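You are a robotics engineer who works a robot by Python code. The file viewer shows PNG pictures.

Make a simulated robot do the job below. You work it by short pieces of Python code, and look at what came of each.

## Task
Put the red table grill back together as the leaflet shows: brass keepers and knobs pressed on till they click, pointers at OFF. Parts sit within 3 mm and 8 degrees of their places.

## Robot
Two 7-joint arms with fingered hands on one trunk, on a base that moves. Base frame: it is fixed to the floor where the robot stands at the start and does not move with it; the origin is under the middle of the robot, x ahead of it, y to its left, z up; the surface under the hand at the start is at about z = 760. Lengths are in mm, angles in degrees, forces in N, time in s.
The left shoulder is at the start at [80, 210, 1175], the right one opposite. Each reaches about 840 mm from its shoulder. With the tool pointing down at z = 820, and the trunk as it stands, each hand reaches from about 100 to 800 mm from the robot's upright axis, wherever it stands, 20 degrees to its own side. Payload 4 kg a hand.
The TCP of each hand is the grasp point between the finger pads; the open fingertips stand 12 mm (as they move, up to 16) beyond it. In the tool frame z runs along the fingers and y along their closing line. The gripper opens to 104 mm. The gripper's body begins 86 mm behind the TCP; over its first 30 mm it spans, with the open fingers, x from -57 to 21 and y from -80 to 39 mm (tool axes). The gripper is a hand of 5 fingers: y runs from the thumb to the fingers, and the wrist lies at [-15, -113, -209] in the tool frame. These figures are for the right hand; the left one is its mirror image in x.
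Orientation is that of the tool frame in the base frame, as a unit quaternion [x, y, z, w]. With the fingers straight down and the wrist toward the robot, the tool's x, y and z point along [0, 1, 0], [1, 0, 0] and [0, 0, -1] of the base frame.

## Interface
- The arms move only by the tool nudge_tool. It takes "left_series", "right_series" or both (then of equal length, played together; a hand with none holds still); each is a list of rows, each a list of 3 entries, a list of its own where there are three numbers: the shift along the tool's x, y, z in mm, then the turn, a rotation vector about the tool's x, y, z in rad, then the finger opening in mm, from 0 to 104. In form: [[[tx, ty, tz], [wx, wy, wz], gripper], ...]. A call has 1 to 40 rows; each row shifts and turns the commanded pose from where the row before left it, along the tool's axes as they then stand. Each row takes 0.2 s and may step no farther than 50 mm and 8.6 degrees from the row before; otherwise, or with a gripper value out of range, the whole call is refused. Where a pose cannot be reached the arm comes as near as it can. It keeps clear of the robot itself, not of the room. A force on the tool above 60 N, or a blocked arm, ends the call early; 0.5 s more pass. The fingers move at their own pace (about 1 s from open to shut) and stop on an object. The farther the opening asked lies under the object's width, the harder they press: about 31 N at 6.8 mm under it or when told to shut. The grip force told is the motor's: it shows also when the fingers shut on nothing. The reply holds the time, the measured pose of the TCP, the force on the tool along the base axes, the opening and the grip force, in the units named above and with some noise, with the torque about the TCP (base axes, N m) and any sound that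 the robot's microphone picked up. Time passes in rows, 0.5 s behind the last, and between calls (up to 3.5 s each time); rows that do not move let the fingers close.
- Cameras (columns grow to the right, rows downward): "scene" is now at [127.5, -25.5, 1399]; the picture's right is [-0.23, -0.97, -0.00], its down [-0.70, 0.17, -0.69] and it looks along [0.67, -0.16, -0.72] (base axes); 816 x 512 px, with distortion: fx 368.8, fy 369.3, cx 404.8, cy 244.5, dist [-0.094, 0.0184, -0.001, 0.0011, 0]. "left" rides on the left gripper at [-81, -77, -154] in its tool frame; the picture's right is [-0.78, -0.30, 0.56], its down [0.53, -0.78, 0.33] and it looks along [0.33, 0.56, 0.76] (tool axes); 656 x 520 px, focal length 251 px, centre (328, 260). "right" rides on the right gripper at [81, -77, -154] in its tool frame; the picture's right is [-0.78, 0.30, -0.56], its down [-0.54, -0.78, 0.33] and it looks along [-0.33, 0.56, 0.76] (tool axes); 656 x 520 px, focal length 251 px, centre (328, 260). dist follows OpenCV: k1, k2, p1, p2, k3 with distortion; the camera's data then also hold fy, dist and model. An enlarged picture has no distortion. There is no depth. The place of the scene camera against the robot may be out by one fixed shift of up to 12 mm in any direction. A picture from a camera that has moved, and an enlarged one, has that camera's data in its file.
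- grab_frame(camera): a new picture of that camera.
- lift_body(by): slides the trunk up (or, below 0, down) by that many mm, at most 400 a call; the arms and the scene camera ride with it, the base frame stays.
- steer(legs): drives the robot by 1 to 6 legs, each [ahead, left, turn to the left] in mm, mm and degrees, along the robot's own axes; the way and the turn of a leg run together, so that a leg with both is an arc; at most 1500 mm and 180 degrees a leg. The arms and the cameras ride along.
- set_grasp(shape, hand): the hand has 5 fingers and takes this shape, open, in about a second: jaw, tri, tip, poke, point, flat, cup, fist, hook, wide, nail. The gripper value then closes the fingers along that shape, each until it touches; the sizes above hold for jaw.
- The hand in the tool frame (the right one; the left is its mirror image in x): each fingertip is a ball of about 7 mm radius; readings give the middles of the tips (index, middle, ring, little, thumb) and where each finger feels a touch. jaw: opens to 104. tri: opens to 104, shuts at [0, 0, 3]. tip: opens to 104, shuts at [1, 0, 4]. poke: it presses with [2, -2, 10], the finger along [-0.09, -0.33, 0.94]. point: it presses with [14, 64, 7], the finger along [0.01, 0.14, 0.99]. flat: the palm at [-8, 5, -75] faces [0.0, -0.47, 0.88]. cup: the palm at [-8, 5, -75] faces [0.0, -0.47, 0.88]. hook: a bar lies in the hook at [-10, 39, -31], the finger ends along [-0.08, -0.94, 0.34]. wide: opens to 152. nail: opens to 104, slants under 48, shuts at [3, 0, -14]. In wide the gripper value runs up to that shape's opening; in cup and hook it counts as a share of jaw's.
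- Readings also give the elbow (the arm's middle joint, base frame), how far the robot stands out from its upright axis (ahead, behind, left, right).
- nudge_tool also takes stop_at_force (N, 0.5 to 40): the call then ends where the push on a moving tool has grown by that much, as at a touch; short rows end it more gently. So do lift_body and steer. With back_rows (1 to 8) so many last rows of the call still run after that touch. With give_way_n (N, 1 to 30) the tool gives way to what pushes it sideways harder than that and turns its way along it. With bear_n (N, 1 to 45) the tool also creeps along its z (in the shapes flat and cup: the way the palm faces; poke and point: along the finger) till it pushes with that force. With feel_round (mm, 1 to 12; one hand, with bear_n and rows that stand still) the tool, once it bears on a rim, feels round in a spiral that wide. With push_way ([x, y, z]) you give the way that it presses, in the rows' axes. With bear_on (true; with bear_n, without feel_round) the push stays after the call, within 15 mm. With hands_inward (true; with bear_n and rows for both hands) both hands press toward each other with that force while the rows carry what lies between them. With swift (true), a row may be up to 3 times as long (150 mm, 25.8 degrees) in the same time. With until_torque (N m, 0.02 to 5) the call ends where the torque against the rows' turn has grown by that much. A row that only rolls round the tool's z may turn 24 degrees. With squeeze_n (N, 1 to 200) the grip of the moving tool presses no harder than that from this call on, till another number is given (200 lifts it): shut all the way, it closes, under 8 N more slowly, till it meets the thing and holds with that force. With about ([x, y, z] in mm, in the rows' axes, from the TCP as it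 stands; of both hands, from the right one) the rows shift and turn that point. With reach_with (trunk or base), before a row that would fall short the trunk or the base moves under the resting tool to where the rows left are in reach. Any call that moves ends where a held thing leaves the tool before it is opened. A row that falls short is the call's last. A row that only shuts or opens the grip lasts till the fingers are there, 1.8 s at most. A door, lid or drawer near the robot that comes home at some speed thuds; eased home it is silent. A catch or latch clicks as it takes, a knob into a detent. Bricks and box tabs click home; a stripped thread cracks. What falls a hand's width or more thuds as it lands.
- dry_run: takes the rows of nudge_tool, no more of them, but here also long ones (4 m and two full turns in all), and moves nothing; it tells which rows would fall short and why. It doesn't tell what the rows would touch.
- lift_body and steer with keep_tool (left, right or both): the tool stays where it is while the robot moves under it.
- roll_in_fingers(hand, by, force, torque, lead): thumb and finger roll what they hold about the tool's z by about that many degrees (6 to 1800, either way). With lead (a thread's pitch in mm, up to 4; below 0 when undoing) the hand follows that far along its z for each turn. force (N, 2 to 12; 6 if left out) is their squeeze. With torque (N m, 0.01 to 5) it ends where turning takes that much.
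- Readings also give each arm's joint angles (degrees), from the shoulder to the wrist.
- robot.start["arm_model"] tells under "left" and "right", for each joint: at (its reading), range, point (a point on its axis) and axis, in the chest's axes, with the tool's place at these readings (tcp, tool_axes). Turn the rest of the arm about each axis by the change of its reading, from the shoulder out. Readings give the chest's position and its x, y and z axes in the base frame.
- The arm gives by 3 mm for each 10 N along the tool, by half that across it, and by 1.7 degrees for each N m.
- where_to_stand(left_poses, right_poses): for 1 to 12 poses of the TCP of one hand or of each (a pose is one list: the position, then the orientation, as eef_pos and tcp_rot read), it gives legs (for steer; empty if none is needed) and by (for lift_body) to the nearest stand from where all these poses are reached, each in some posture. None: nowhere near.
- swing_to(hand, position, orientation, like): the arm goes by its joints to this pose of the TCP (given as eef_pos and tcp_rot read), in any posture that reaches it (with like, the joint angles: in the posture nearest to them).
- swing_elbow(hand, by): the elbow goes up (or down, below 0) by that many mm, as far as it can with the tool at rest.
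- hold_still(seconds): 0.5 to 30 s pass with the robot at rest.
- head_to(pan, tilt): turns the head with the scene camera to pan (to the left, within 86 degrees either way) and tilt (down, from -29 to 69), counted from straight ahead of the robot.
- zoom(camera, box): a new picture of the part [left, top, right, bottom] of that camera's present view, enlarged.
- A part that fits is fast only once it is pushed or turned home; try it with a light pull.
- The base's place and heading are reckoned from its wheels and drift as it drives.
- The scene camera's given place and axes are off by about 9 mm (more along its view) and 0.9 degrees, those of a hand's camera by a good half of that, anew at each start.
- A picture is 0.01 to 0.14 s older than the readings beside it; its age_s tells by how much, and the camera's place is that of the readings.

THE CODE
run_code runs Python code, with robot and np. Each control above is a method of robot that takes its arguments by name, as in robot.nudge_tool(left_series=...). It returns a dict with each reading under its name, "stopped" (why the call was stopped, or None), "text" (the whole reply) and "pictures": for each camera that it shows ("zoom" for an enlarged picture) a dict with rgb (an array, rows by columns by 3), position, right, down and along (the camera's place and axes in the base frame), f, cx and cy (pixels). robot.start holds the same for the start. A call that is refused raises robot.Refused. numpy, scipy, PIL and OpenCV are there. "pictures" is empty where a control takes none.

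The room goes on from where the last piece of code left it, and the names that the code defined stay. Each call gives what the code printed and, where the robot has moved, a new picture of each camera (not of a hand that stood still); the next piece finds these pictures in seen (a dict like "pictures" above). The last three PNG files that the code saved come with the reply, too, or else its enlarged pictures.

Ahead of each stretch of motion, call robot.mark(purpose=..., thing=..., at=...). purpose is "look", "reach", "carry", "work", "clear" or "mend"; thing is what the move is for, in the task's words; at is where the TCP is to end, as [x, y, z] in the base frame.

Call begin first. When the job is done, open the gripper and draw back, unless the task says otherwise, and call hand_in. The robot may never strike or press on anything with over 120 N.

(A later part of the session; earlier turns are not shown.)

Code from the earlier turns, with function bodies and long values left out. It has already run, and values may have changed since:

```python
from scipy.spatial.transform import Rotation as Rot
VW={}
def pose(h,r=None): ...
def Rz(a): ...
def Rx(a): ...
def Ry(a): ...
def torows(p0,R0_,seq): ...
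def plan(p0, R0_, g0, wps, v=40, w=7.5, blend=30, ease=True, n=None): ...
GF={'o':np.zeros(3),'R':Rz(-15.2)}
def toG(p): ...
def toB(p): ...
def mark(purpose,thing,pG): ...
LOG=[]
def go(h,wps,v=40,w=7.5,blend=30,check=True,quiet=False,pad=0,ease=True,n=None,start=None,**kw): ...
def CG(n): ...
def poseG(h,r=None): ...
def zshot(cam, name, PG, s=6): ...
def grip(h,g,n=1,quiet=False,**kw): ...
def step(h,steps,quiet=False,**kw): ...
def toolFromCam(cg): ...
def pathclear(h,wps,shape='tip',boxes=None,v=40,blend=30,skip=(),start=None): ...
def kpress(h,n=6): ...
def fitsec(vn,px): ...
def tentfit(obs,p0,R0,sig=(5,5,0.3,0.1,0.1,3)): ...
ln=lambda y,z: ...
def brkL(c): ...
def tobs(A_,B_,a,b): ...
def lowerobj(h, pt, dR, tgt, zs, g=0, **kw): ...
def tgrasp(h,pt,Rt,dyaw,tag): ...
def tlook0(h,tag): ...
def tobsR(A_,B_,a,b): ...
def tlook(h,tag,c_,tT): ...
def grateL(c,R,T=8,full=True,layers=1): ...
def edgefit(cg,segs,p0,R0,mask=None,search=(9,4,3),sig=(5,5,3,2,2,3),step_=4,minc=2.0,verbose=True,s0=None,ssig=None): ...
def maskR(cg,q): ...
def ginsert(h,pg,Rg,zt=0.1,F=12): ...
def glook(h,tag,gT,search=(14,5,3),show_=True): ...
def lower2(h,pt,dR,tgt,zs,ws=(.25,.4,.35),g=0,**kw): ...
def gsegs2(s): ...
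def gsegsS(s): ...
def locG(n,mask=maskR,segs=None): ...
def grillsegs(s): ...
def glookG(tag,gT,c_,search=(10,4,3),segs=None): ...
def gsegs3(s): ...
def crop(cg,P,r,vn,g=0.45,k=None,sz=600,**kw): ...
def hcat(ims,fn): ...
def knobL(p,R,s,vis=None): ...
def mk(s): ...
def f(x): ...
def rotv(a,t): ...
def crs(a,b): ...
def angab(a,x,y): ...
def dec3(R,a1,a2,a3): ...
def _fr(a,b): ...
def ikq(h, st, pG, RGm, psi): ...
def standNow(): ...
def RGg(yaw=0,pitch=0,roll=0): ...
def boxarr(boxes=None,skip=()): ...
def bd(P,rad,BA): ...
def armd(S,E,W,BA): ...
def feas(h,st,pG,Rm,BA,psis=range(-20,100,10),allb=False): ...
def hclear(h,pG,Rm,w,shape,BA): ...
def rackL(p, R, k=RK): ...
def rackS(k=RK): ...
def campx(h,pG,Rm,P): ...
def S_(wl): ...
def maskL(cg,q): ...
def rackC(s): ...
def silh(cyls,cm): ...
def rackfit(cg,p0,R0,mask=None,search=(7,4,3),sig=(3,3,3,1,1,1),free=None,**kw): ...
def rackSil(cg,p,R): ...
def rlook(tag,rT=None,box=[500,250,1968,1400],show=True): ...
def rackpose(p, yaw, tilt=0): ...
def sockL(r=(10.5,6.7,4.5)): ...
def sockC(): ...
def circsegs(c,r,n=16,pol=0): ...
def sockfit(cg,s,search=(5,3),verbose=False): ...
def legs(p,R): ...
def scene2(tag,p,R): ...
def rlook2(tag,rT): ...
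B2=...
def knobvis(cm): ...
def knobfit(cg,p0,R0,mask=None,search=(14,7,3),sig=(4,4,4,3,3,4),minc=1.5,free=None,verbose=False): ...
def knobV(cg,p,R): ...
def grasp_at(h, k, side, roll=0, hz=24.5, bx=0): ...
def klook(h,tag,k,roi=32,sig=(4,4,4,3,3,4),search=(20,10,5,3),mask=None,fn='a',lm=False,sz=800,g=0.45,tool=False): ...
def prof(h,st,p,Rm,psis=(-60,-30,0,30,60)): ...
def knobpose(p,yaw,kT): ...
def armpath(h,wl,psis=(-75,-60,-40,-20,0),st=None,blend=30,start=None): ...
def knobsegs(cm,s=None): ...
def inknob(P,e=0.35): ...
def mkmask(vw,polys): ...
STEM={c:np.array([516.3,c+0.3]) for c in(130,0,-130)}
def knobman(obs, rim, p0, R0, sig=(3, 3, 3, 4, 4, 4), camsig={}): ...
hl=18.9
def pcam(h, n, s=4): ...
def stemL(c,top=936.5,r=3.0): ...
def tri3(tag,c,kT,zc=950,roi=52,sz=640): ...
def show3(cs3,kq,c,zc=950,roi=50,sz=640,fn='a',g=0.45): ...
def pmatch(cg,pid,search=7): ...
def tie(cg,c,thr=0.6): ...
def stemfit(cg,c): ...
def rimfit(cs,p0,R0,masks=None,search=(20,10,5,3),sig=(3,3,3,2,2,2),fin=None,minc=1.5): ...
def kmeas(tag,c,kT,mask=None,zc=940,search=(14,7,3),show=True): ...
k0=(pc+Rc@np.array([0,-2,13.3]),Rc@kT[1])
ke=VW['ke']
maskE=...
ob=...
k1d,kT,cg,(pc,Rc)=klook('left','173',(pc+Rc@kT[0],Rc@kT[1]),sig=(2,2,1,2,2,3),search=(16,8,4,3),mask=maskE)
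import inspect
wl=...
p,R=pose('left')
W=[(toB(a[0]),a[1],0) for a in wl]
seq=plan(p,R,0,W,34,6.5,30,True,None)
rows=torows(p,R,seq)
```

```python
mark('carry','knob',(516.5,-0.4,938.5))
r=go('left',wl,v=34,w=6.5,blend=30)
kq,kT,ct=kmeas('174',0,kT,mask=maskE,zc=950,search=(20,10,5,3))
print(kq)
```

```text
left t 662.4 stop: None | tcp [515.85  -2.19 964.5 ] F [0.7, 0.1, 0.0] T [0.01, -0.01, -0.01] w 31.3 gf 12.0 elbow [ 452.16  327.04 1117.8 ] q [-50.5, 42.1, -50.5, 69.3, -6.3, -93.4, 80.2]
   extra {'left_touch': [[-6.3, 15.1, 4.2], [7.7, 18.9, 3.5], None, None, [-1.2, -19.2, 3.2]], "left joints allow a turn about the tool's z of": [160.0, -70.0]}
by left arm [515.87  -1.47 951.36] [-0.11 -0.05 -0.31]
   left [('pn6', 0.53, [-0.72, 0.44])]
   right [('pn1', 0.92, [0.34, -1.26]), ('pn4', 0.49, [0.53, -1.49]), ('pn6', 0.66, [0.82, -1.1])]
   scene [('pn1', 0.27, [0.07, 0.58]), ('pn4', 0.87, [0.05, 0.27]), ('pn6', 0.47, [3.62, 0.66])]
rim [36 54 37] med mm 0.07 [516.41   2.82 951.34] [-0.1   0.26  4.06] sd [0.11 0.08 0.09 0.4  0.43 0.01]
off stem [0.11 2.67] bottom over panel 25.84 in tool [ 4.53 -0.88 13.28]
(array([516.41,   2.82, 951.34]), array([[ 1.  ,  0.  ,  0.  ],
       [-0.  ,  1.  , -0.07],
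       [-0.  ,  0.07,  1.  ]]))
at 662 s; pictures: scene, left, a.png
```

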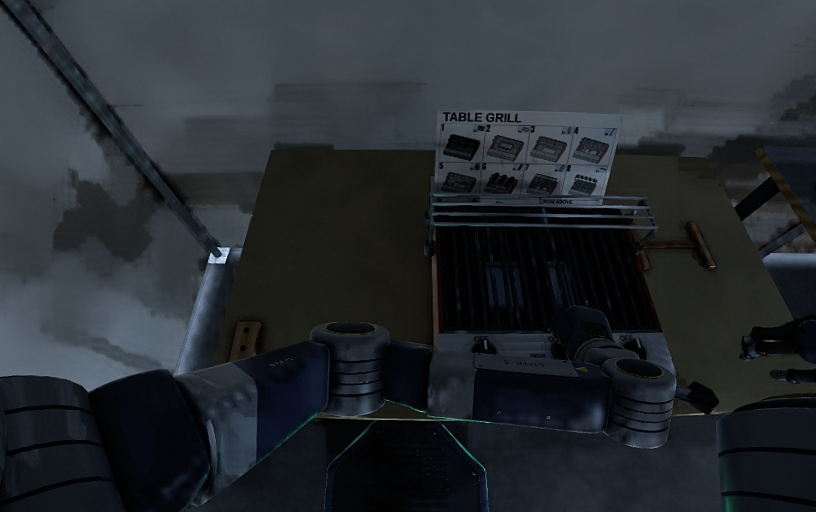

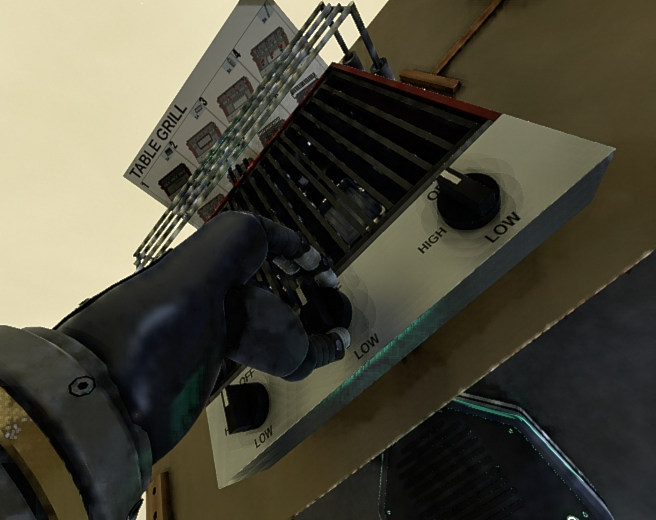

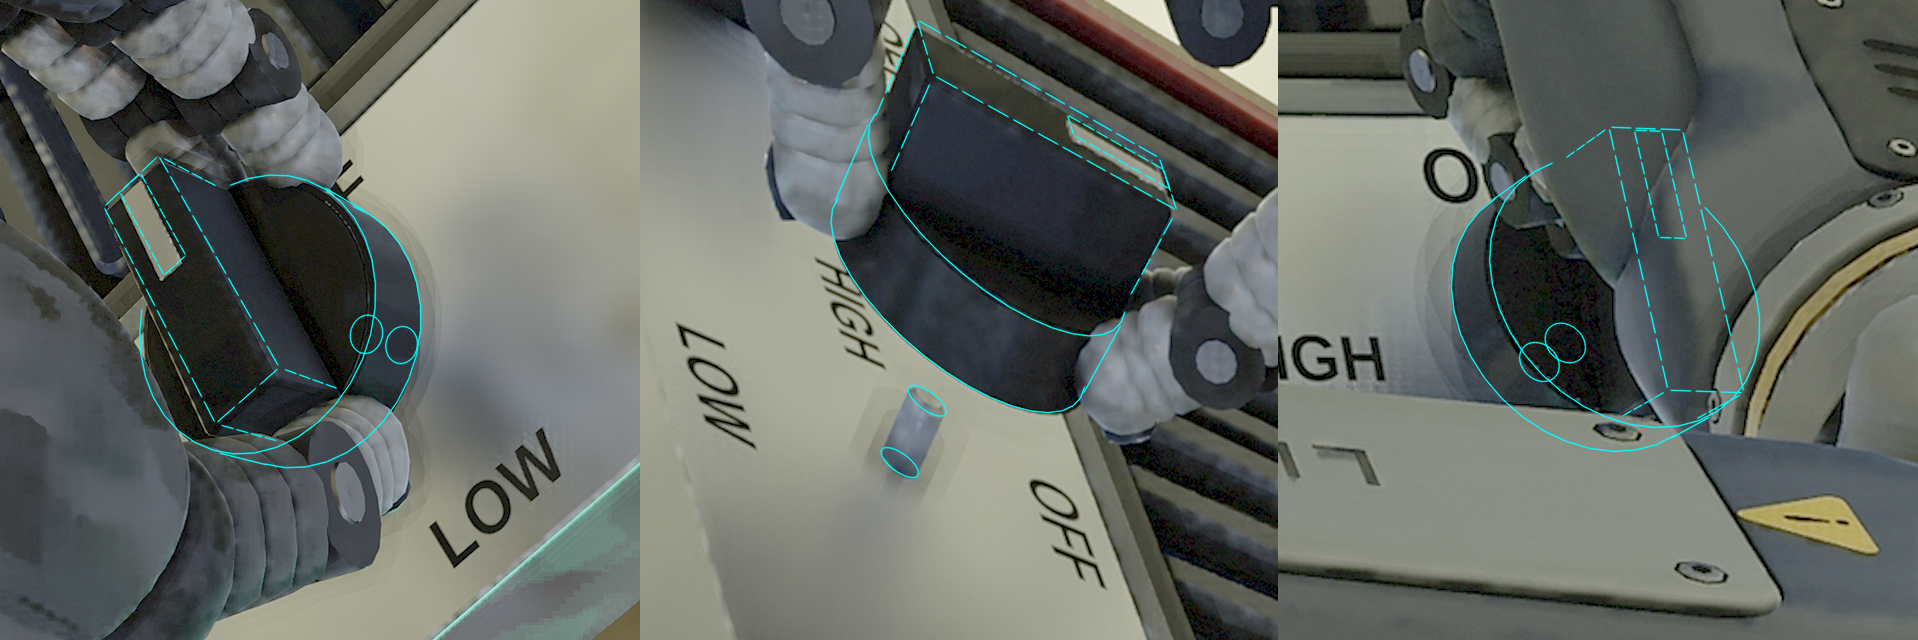

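```python
import re
for t in LOG[-5:]:
    m=re.search(r'[^\n]*touch[^\n]*',t)
    print(m.group(0)[:400] if m else None)
for c_ in ct[:2]:
    try:
        print(knobfit(c_,kq[0],kq[1],sig=(.5,.5,.5,.3,.3,4),search=(6,3,2),verbose=True))
    except Exception as e: print(e)
```

```text
None
None
left_touch: [[-6.3, 17.5, 4.8], [8.6, 17.7, 2.8], -, -, [1.0, -19.0, 3.2]]
left_touch: [[-6.3, 16.6, 4.3], [8.5, 18.2, 3.1], -, -, [1.1, -19.1, 2.7]]
left_touch: [[-6.3, 15.1, 4.2], [7.7, 18.9, 3.5], -, -, [-1.2, -19.2, 3.2]]
knob [516.49   2.91 950.44] [-0.71  0.27  2.2 ] []
(array([516.49,   2.91, 950.44]), array([[ 1.  ,  0.01,  0.  ],
       [-0.01,  1.  , -0.04],
       [-0.  ,  0.04,  1.  ]]))
knob [517.02   3.5  949.93] [-0.24  1.02  1.03] []
(array([517.02,   3.5 , 949.93]), array([[ 1.  ,  0.  ,  0.02],
       [-0.  ,  1.  , -0.02],
       [-0.02,  0.02,  1.  ]]))
at 662 s; pictures: none, as the robot has not moved
```

```python
ims=[crop(c_,kq[0]+[0,0,13],32,None,g=0.45,sz=900,L=knobV(c_,*kq))['img'] for c_ in ct[:2]];hcat(ims,'a')
ims=[crop(c_,kq[0]+[0,0,13],32,None,g=0.45,sz=900)['img'] for c_ in ct[:2]];hcat(ims,'b')
```

```text
at 662 s; pictures: a.png, b.png
```

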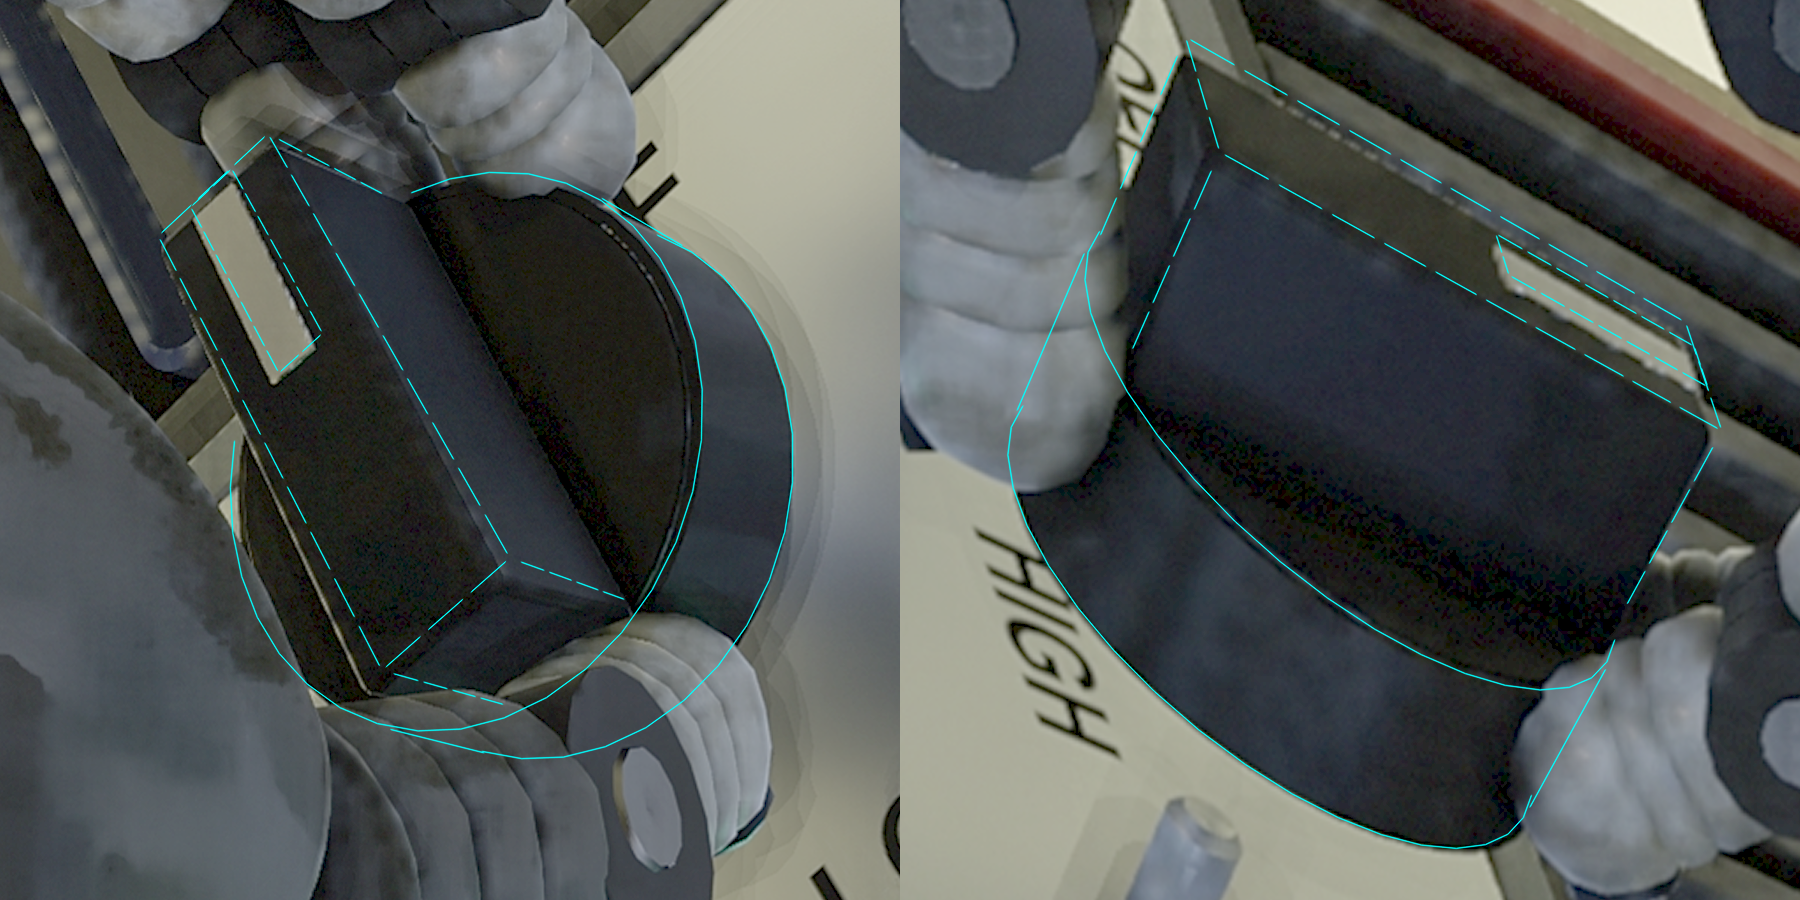

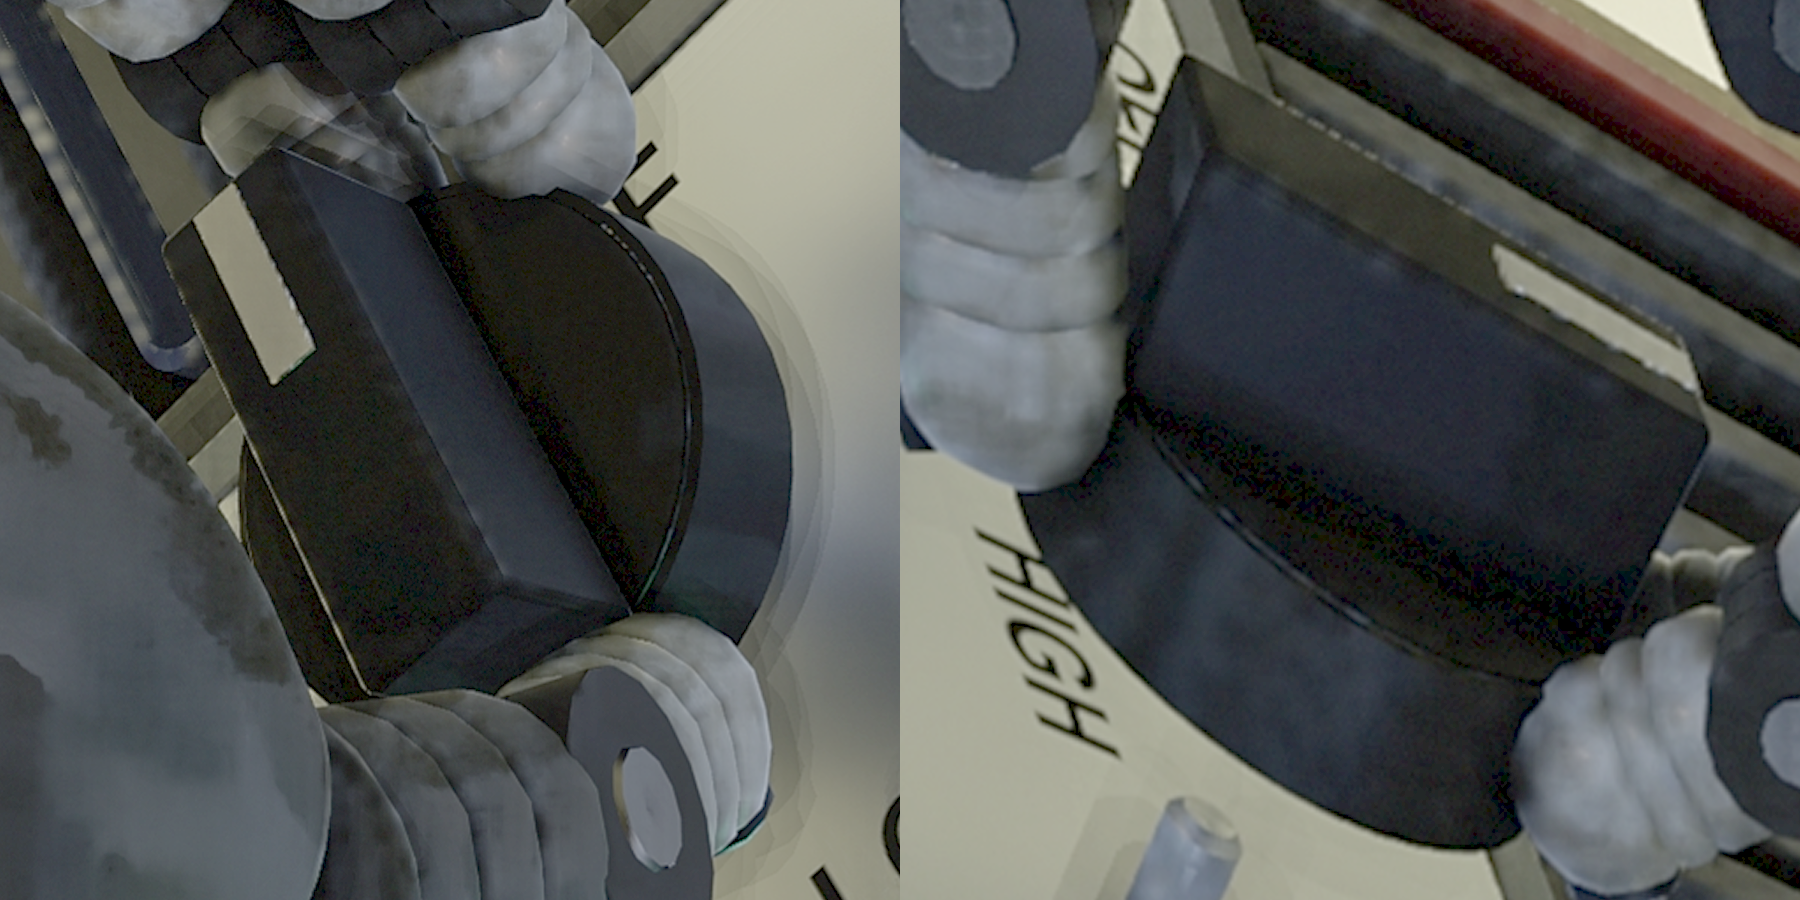

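```python
dR=Rx(-3.0)
pt=np.array([516.45,2.85,951.0])
r=lower2('left',pt,dR,STEM[0],[948.5,945.5,943,941.5],ws=(.3,.4,.3))
kq,kT,ct=kmeas('175',0,kT,mask=maskE,zc=944,search=(10,5,3))
```

```text
left t 663.6 stop: None | tcp [515.47  -3.21 954.3 ] F [-0.2, -0.1, 0.3] T [0.01, 0.01, -0.01] w 31.2 gf 12.1 elbow [ 450.61  339.   1108.6 ] q [-49.3, 40.0, -50.9, 70.1, -7.7, -90.2, 81.9]
   extra {'left_touch': [[-5.7, 14.6, 4.3], [7.8, 18.5, 3.0], None, None, [0.1, -19.6, 2.8]], "left joints allow a turn about the tool's z of": [170.0, -70.0]}
by left arm [516.51  -0.34 939.44] [-0.25  0.39  1.46]
   left [('pn1', 0.12, [6.11, -4.14]), ('pn4', 0.13, [-5.87, -4.9]), ('pn6', 0.49, [-1.59, -1.06])]
   right [('pn1', 0.67, [0.31, -1.46]), ('pn6', 0.67, [0.76, -1.23])]
   scene [('pn1', 0.19, [0.12, 0.77]), ('pn4', 0.9, [-0.04, 0.25]), ('pn6', 0.33, [-1.8, 3.08])]
rim [16 39 39] med mm 0.11 [516.74  -0.37 939.77] [-0.41  4.   -2.67] sd [0.16 0.1  0.12 0.59 0.54 0.01]
off stem [ 0.44 -0.52] bottom over panel 14.27 in tool [ 4.54 -0.64 12.97]
at 664 s; pictures: scene, left, a.png
```

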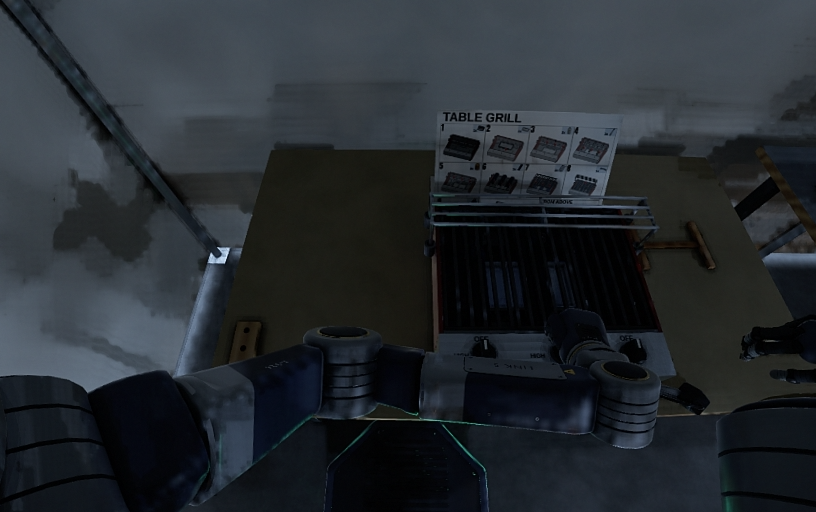

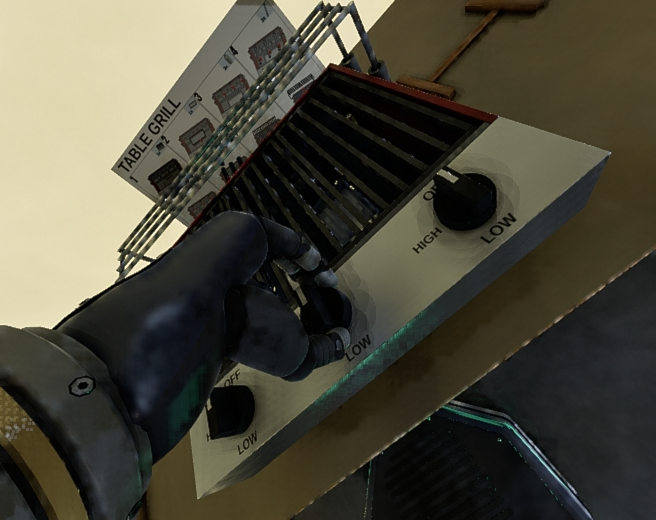

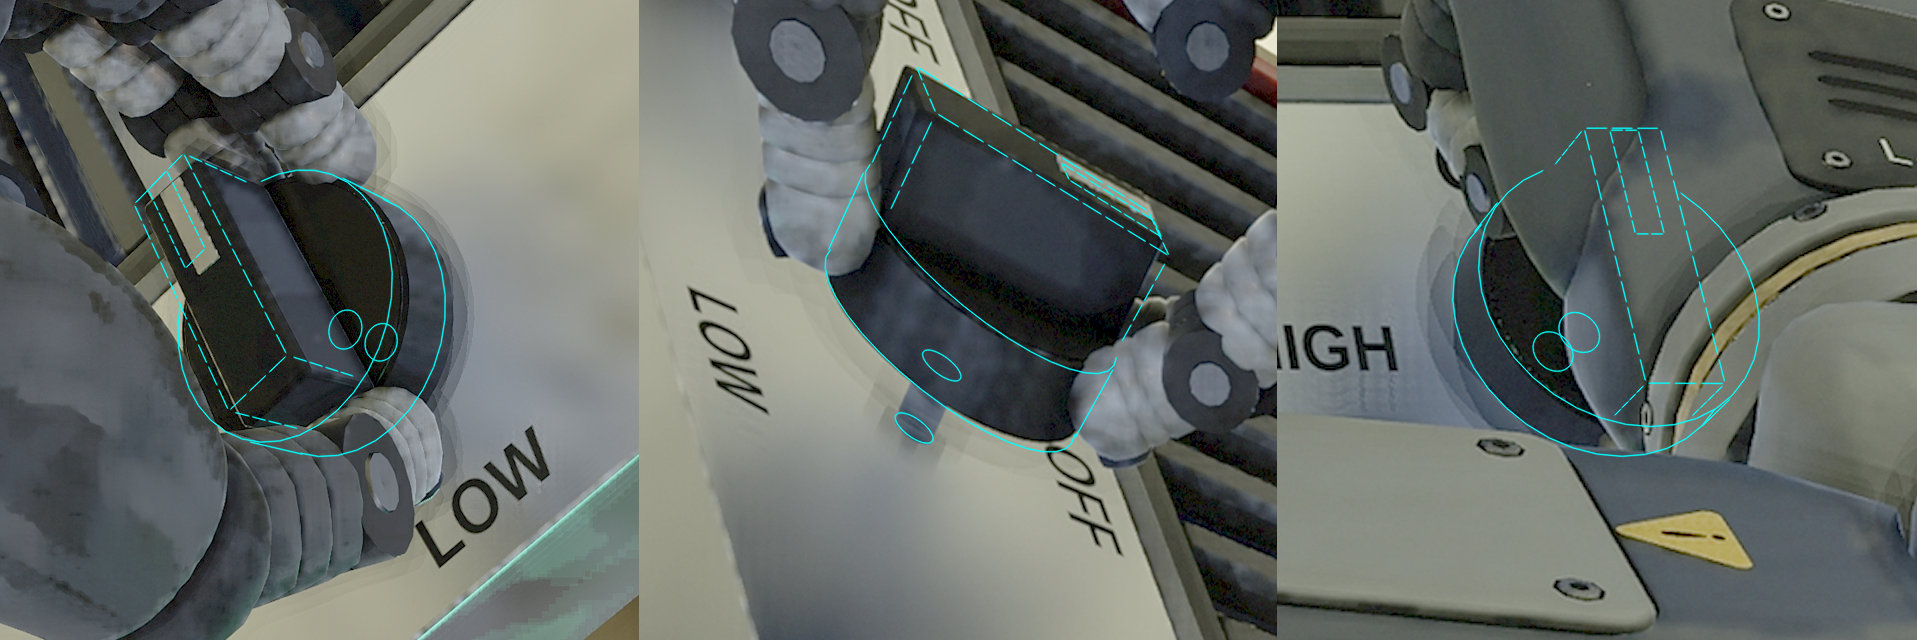

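```python
cs=[CG(n) for n in('L175','R175','S175')]
offs=[np.array([-0.72,0.44,0]),np.array([0.54,-1.3,0]),np.array([0.05,0.27,0])]
ct=[dict(c_,position=c_['position']-o) for c_,o in zip(cs,offs)]
c174=dict(CG('L174'));c174['position']=c174['position']-offs[0]
pc4,Rc4=toolFromCam(c174)
R4=Rz(-0.3)@Ry(0.3)@Rx(3.3)
kT=(Rc4.T@(np.array([516.45,2.85,951.0])-pc4),Rc4.T@R4)
pc,Rc=toolFromCam(ct[0]);k0=(pc+Rc@kT[0],Rc@kT[1]);print(k0[0],Rot.from_matrix(k0[1]).as_euler('ZYX',degrees=True))
kq=rimfit(ct,*k0,masks=[maskE,None,None],search=(14,7,4,3),sig=(3,3,3,1,1,.01))
ims=[crop(c_,k0[0]+[0,0,8],40,None,g=0.45,sz=640,L=knobV(c_,*k0)+stemL(0))['img'] for c_ in ct];hcat(ims,'a')
ims=[crop(c_,k0[0]+[0,0,8],40,None,g=0.45,sz=640,L=knobV(c_,*kq)+stemL(0))['img'] for c_ in ct];hcat(ims,'b')
```

```text
[516.56  -0.32 939.09] [-0.45  0.42  0.7 ]
rim [36 54 24] med mm 0.14 [515.22  -1.4  941.  ] [-0.54  2.21 -3.23] sd [0.14 0.1  0.16 0.63 0.48 0.01]
at 664 s; pictures: a.png, b.png
```

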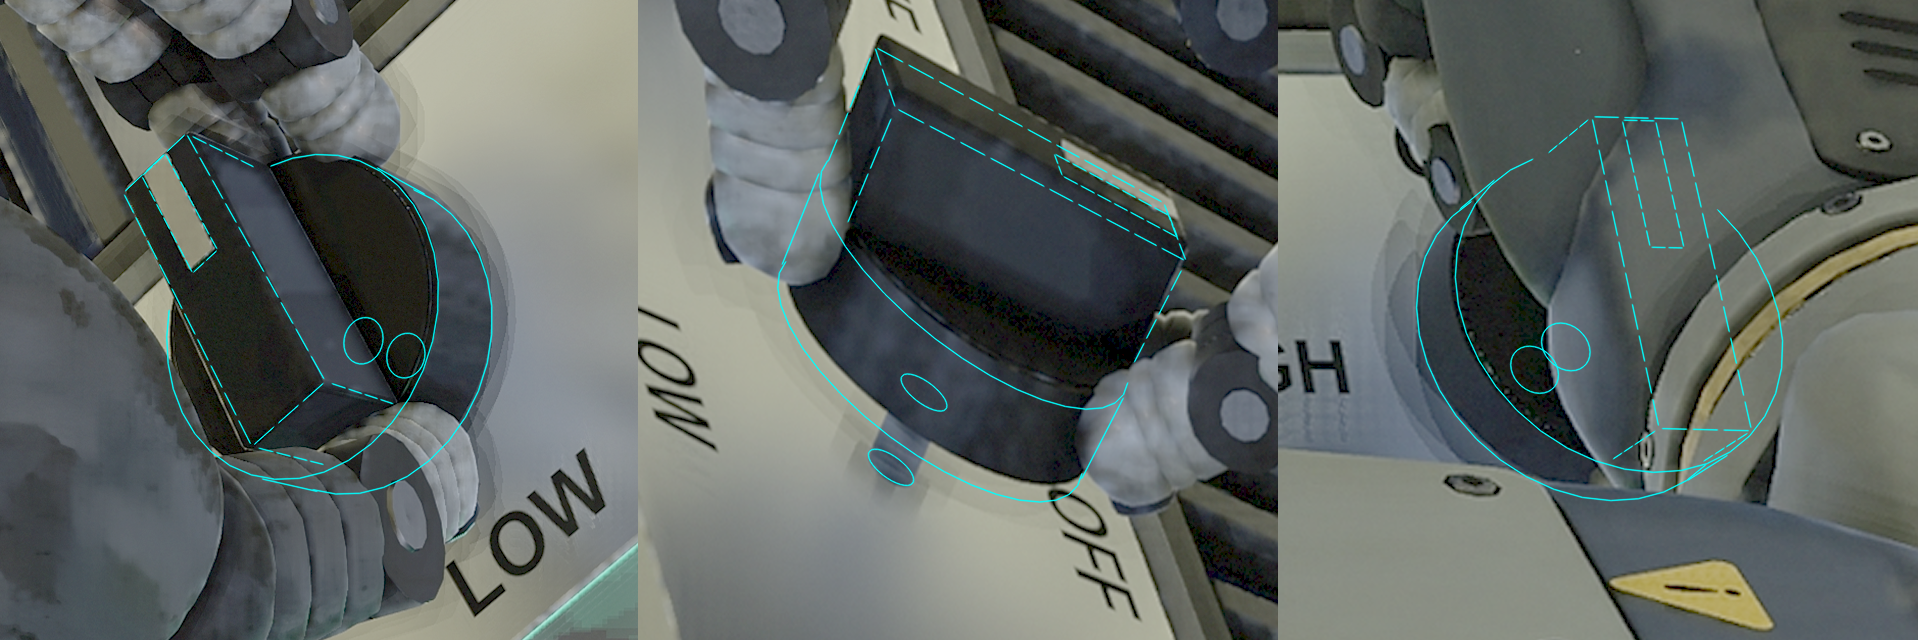

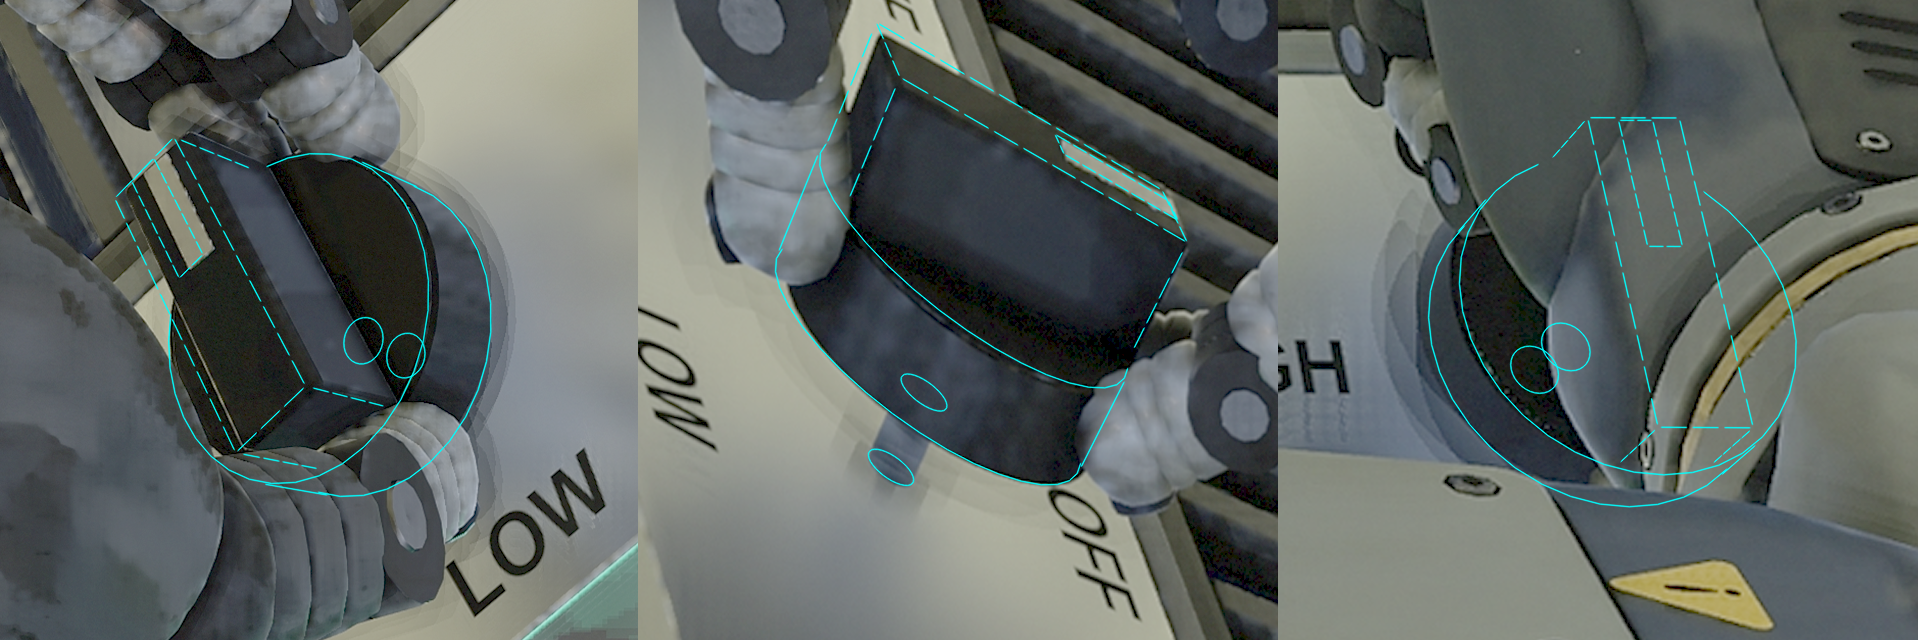

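```python
R5=Rz(-0.4)@Ry(0.3)@Rx(0.5)
kq=rimfit(ct[1:],np.array([516.4,0.2,941.3]),R5,masks=[None,None],search=(10,6,4,3),sig=(3,3,3,.5,.5,.01))
print(kq[0][:2]-STEM[0])
# the same two-camera fit on the previous pictures, for comparison
c4=[dict(CG(n),position=CG(n)['position']-o) for n,o in zip(('R174','S174'),offs[1:])]
k4=rimfit(c4,np.array([516.45,2.85,951.0]),R4,masks=[None,None],search=(10,6,4,3),sig=(3,3,3,.5,.5,.01))
ims=[crop(c_,kq[0]+[0,0,8],40,None,g=0.45,sz=800,L=knobV(c_,*kq)+stemL(0))['img'] for c_ in ct[1:]];hcat(ims,'a')
```

```text
rim [54 44] med mm 0.06 [516.81   0.35 941.13] [-0.4   0.16  0.23] sd [0.13 0.11 0.1  0.48 0.35 0.01]
[0.51 0.2 ]
rim [56 38] med mm 0.03 [516.57   2.53 951.16] [-0.3   0.14  2.83] sd [0.11 0.13 0.11 0.59 0.34 0.01]
at 664 s; pictures: a.png
```

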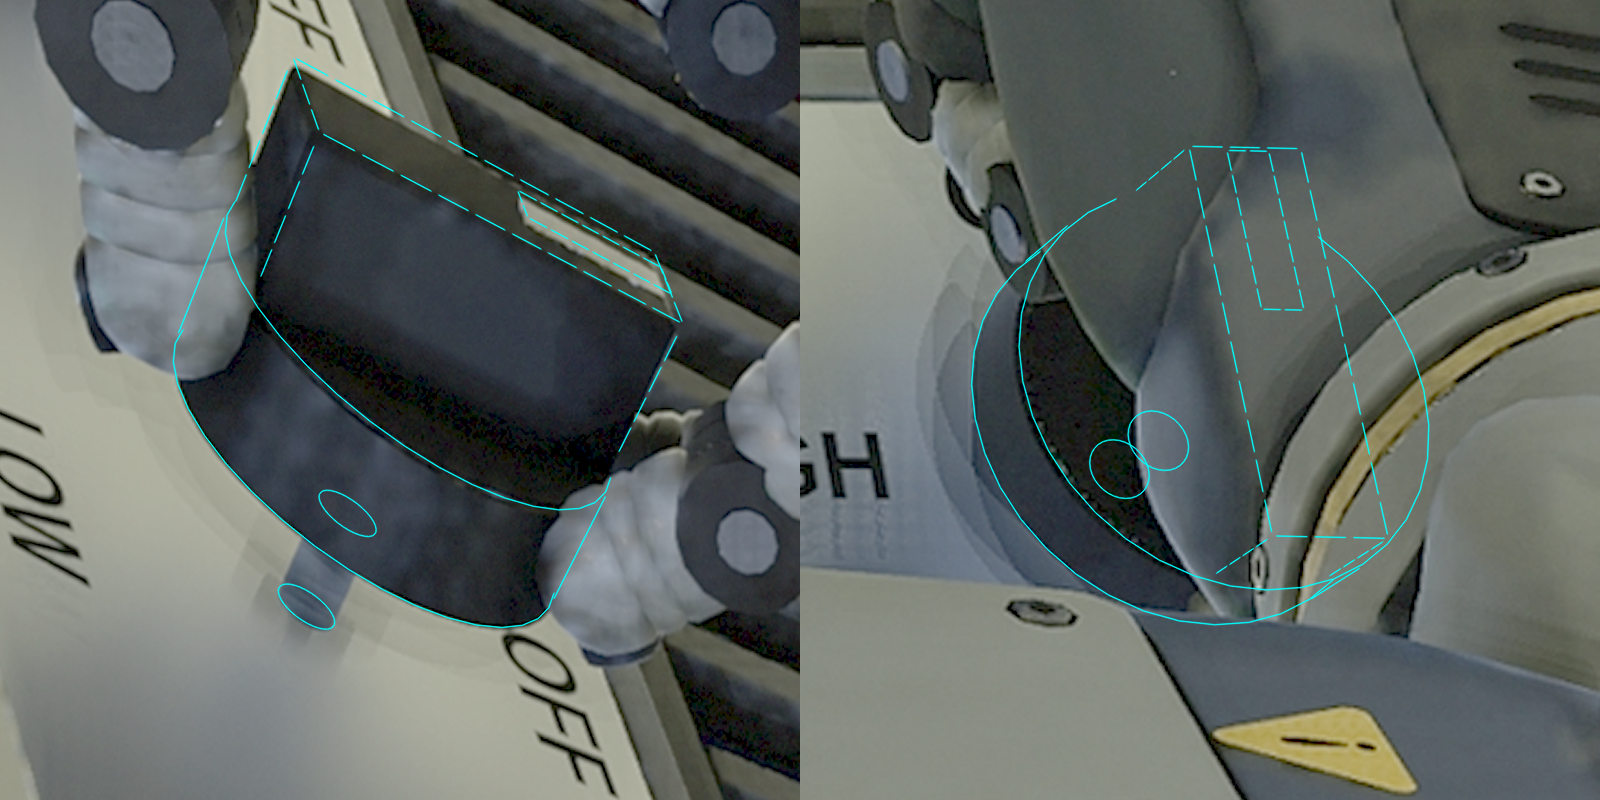

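```python
mark('work','knob',(515.2,-3.4,938))
pt=np.array([516.65,0.35,941.15])
r=lower2('left',pt,np.eye(3),STEM[0],[940,938,936,934,932,930,928,926.5,925,923.5,922],ws=(.6,.4),stop_at_force=5)
print(r.get('heard'));print(r['text'])
```

```text
left t 666.4 stop: stopped in row 11 (left hand): the force on the tool changed by as much as was asked; the commanded pose now lies on the row's line, as far along as the tool got | tcp [516.13  -2.95 938.6 ] F [-0.5, 0.5, -0.3] T [0.05, 0.01, -0.01] w 30.8 gf 12.1 elbow [ 444.73  342.66 1106.1 ] q [-49.7, 39.0, -51.0, 68.1, -8.3, -88.0, 83.0]
   extra {'left_touch': [[-7.0, 14.6, 3.8], [8.3, 19.1, 2.5], None, None, [0.9, -19.4, 2.9]], "left joints allow a turn about the tool's z of": [160.0, -70.0], 'heard': 'snap', 'stopped in row 11 (left hand)': "the force on the tool changed by as much as was asked; the commanded pose now lies on the row's line, as far along as the tool got"}
snap
clock: 666.4
left_eef_pos: [493.3, -231.2, 938.6]
left_tcp_rot: [0.848, 0.529, -0.006, 0.017]
left_contact_force: [-0.5, 0.5, -0.3]
left_wrist_torque: [0.05, 0.01, -0.01]
left_grip_width: 30.8
left_gripper_force: 12.1
left_shape: tri
left_fingertips: [[-8.9, 19.4, 3.4], [8.7, 23.0, 3.0], [24.9, -4.0, -65.1], [37.4, -4.5, -71.2], [0.4, -23.9, 2.6]]
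left_touch: [[-7.0, 14.6, 3.8], [8.3, 19.1, 2.5], -, -, [0.9, -19.4, 2.9]]
left_joint angles: [-49.7, 39.0, -51.0, 68.1, -8.3, -88.0, 83.0]
left_elbow: [502.1, 121.6, 1106.1]
right_eef_pos: [389.7, -519.9, 988.9]
right_tcp_rot: [0.43, 0.898, 0.081, 0.038]
right_contact_force: [-0.3, -0.4, 0.1]
right_wrist_torque: [-0.01, -0.02, 0.05]
right_grip_width: 40.9
right_gripper_force: 0.0
right_shape: tri
right_fingertips: [[9.2, 27.7, 4.0], [-9.2, 27.9, 4.2], [-23.7, -6.7, -55.9], [-35.7, -8.7, -62.1], [0.5, -28.1, 2.6]]
right_joint angles: [-73.0, -57.5, 112.6, 55.0, 96.2, -102.7, -105.6]
right_elbow: [169.5, -343.7, 1178.8]
left joints allow a turn about the tool's z of: [160.0, -70.0]
trunk travel left (down, up): [-721.0, 119.0]
robot x, y, heading: [282.6, 89.5, -13.0]
stands out: [340.0, 270.0, 298.0, 750.0]
chest position: [281.6, 82.9, 1346.3]
chest axes: [[0.9733, -0.2294, -0.001], [0.2295, 0.9733, 0.0023], [0.0005, -0.0025, 1.0]]
head pan, tilt: [0.1, 58.0]
heard: snap
stopped in row 11 (left hand): the force on the tool changed by as much as was asked; the commanded pose now lies on the row's line, as far along as the tool got
at 666 s; pictures: scene, left
```

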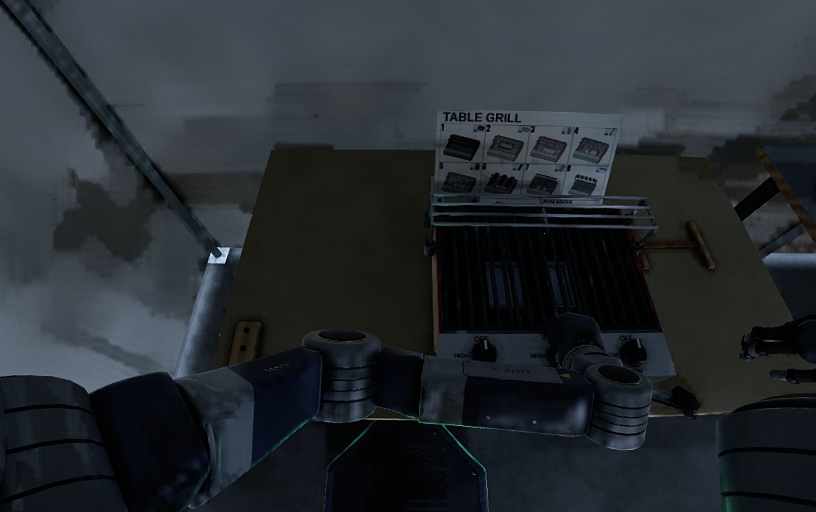

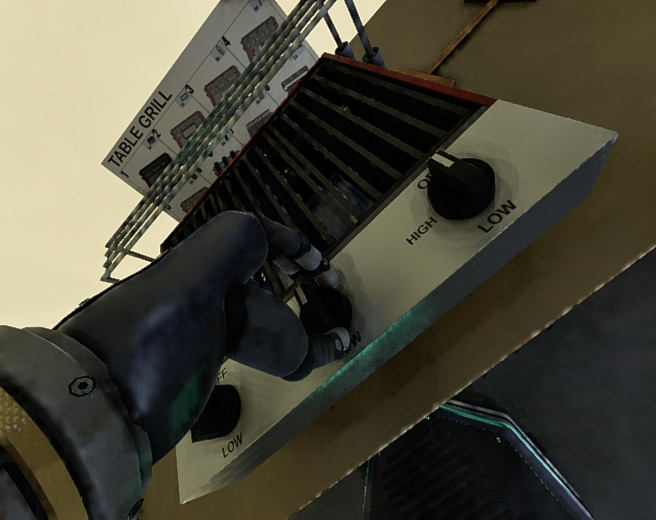

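```python
mark('work','knob',(516,-3,940))
r=step('left',[([0,0,1.1],None,0)]*3+[([0,0,0],None,0)]*3)
print(r.get('heard'))
zshot('right','R176',np.array([[516+a,b,z] for a in(-48,48) for b in(-48,48) for z in(925,974)]),6)
c_=CG('R176');c_=dict(c_,position=c_['position']-offs[1])
kk=(np.array([516.3,0.15,925.5]),np.eye(3))
hcat([crop(c_,[516,0,936],42,None,g=0.45,sz=800,L=knobV(c_,*kk))['img'],crop(c_,[516,0,936],42,None,g=0.45,sz=800)['img']],'a')
```

```text
left t 667.7 stop: None | tcp [514.93  -3.95 940.3 ] F [-2.8, 1.0, -5.8] T [0.02, 0.01, -0.02] w 30.5 gf 12.3 elbow [ 444.73  342.66 1106.1 ] q [-49.6, 39.0, -51.0, 68.3, -8.3, -88.1, 82.8]
   extra {'left_mean force': [-1.68, 0.54, -4.73], 'left_touch': [[-7.4, 15.4, 4.0], [8.0, 17.8, 2.9], None, None, [0.7, -19.7, 3.1]], 'right_mean force': [0.04, -0.27, -0.07], "left joints allow a turn about the tool's z of": [160.0, -70.0]}
None
at 668 s; pictures: scene, a.png
```

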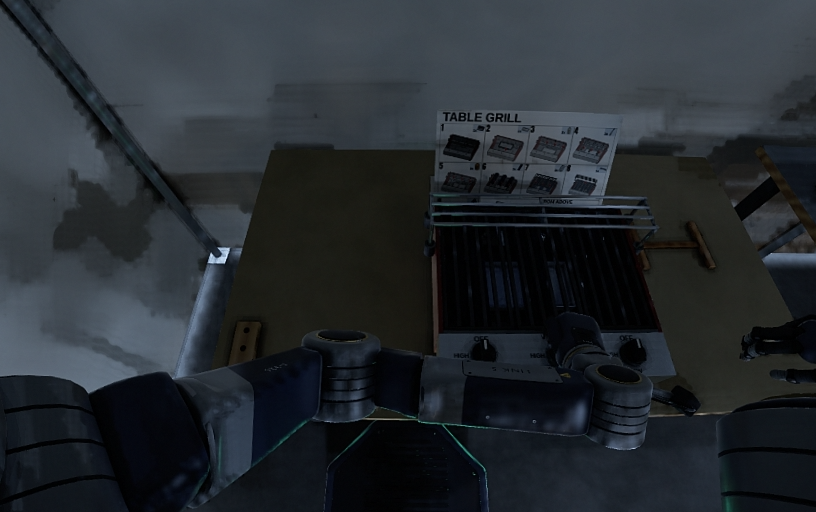

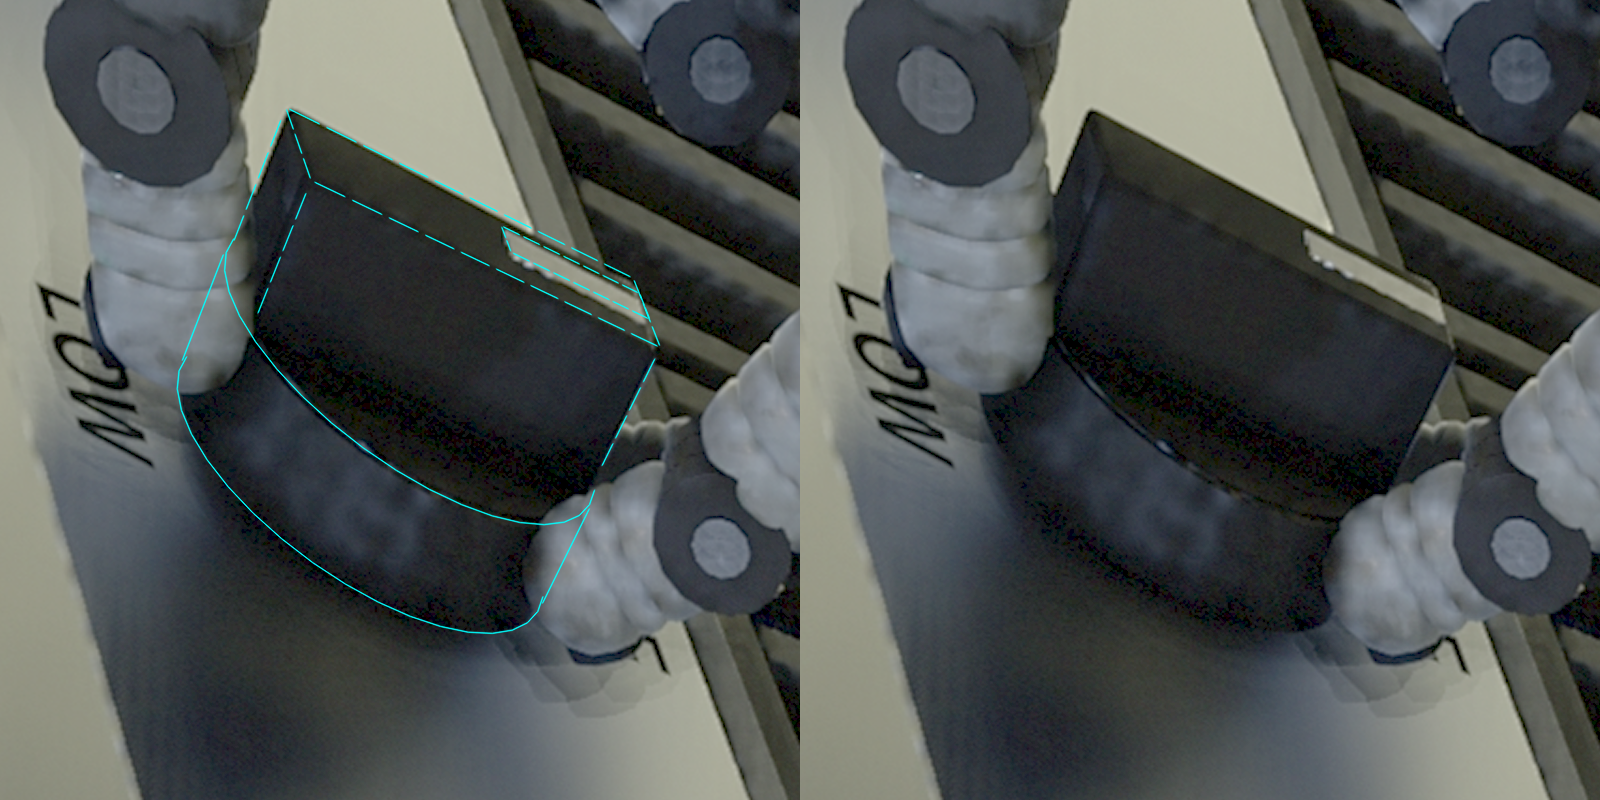

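```python
B2.pop('knob1',None)
p,R=poseG('left');Rb=GF['R']@R
wl=[((p[0],p[1],992),Rb,56),((500,130,1012),GF['R']@Rz(-6)@R,56),((480,330,1010),GF['R']@Rz(-18)@Rx(3)@R,56)]
st=(toB(p+[0,0,4]),Rb)
print(pathclear('left',wl,'tri',boxes=B2,skip=('table','stem0','front'),start=st))
pp,RR=pose('left')
seq=plan(pp,RR,56,[(toB(a[0]),a[1],a[2]) for a in wl],32,6,25,True,None);rows=torows(pp,RR,seq)
print(len(rows),robot.dry_run(left_series=rows)['text'])
for a,b,g in seq: print(toG(a).round(0),end=' ')
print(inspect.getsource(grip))
```

```text
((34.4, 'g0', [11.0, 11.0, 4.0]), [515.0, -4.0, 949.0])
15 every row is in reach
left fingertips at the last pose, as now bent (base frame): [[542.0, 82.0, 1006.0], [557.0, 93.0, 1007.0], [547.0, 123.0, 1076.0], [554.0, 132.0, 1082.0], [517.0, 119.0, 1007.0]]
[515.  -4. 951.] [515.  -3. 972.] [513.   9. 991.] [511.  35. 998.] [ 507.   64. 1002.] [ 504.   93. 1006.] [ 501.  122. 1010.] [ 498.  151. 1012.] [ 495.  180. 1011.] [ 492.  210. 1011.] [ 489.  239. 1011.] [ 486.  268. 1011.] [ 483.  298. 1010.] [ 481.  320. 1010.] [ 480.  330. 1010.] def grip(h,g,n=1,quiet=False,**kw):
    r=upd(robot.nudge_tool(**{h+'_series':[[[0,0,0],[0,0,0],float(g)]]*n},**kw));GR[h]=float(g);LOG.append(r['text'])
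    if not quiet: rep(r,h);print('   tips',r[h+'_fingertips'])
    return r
at 668 s; pictures: scene
```

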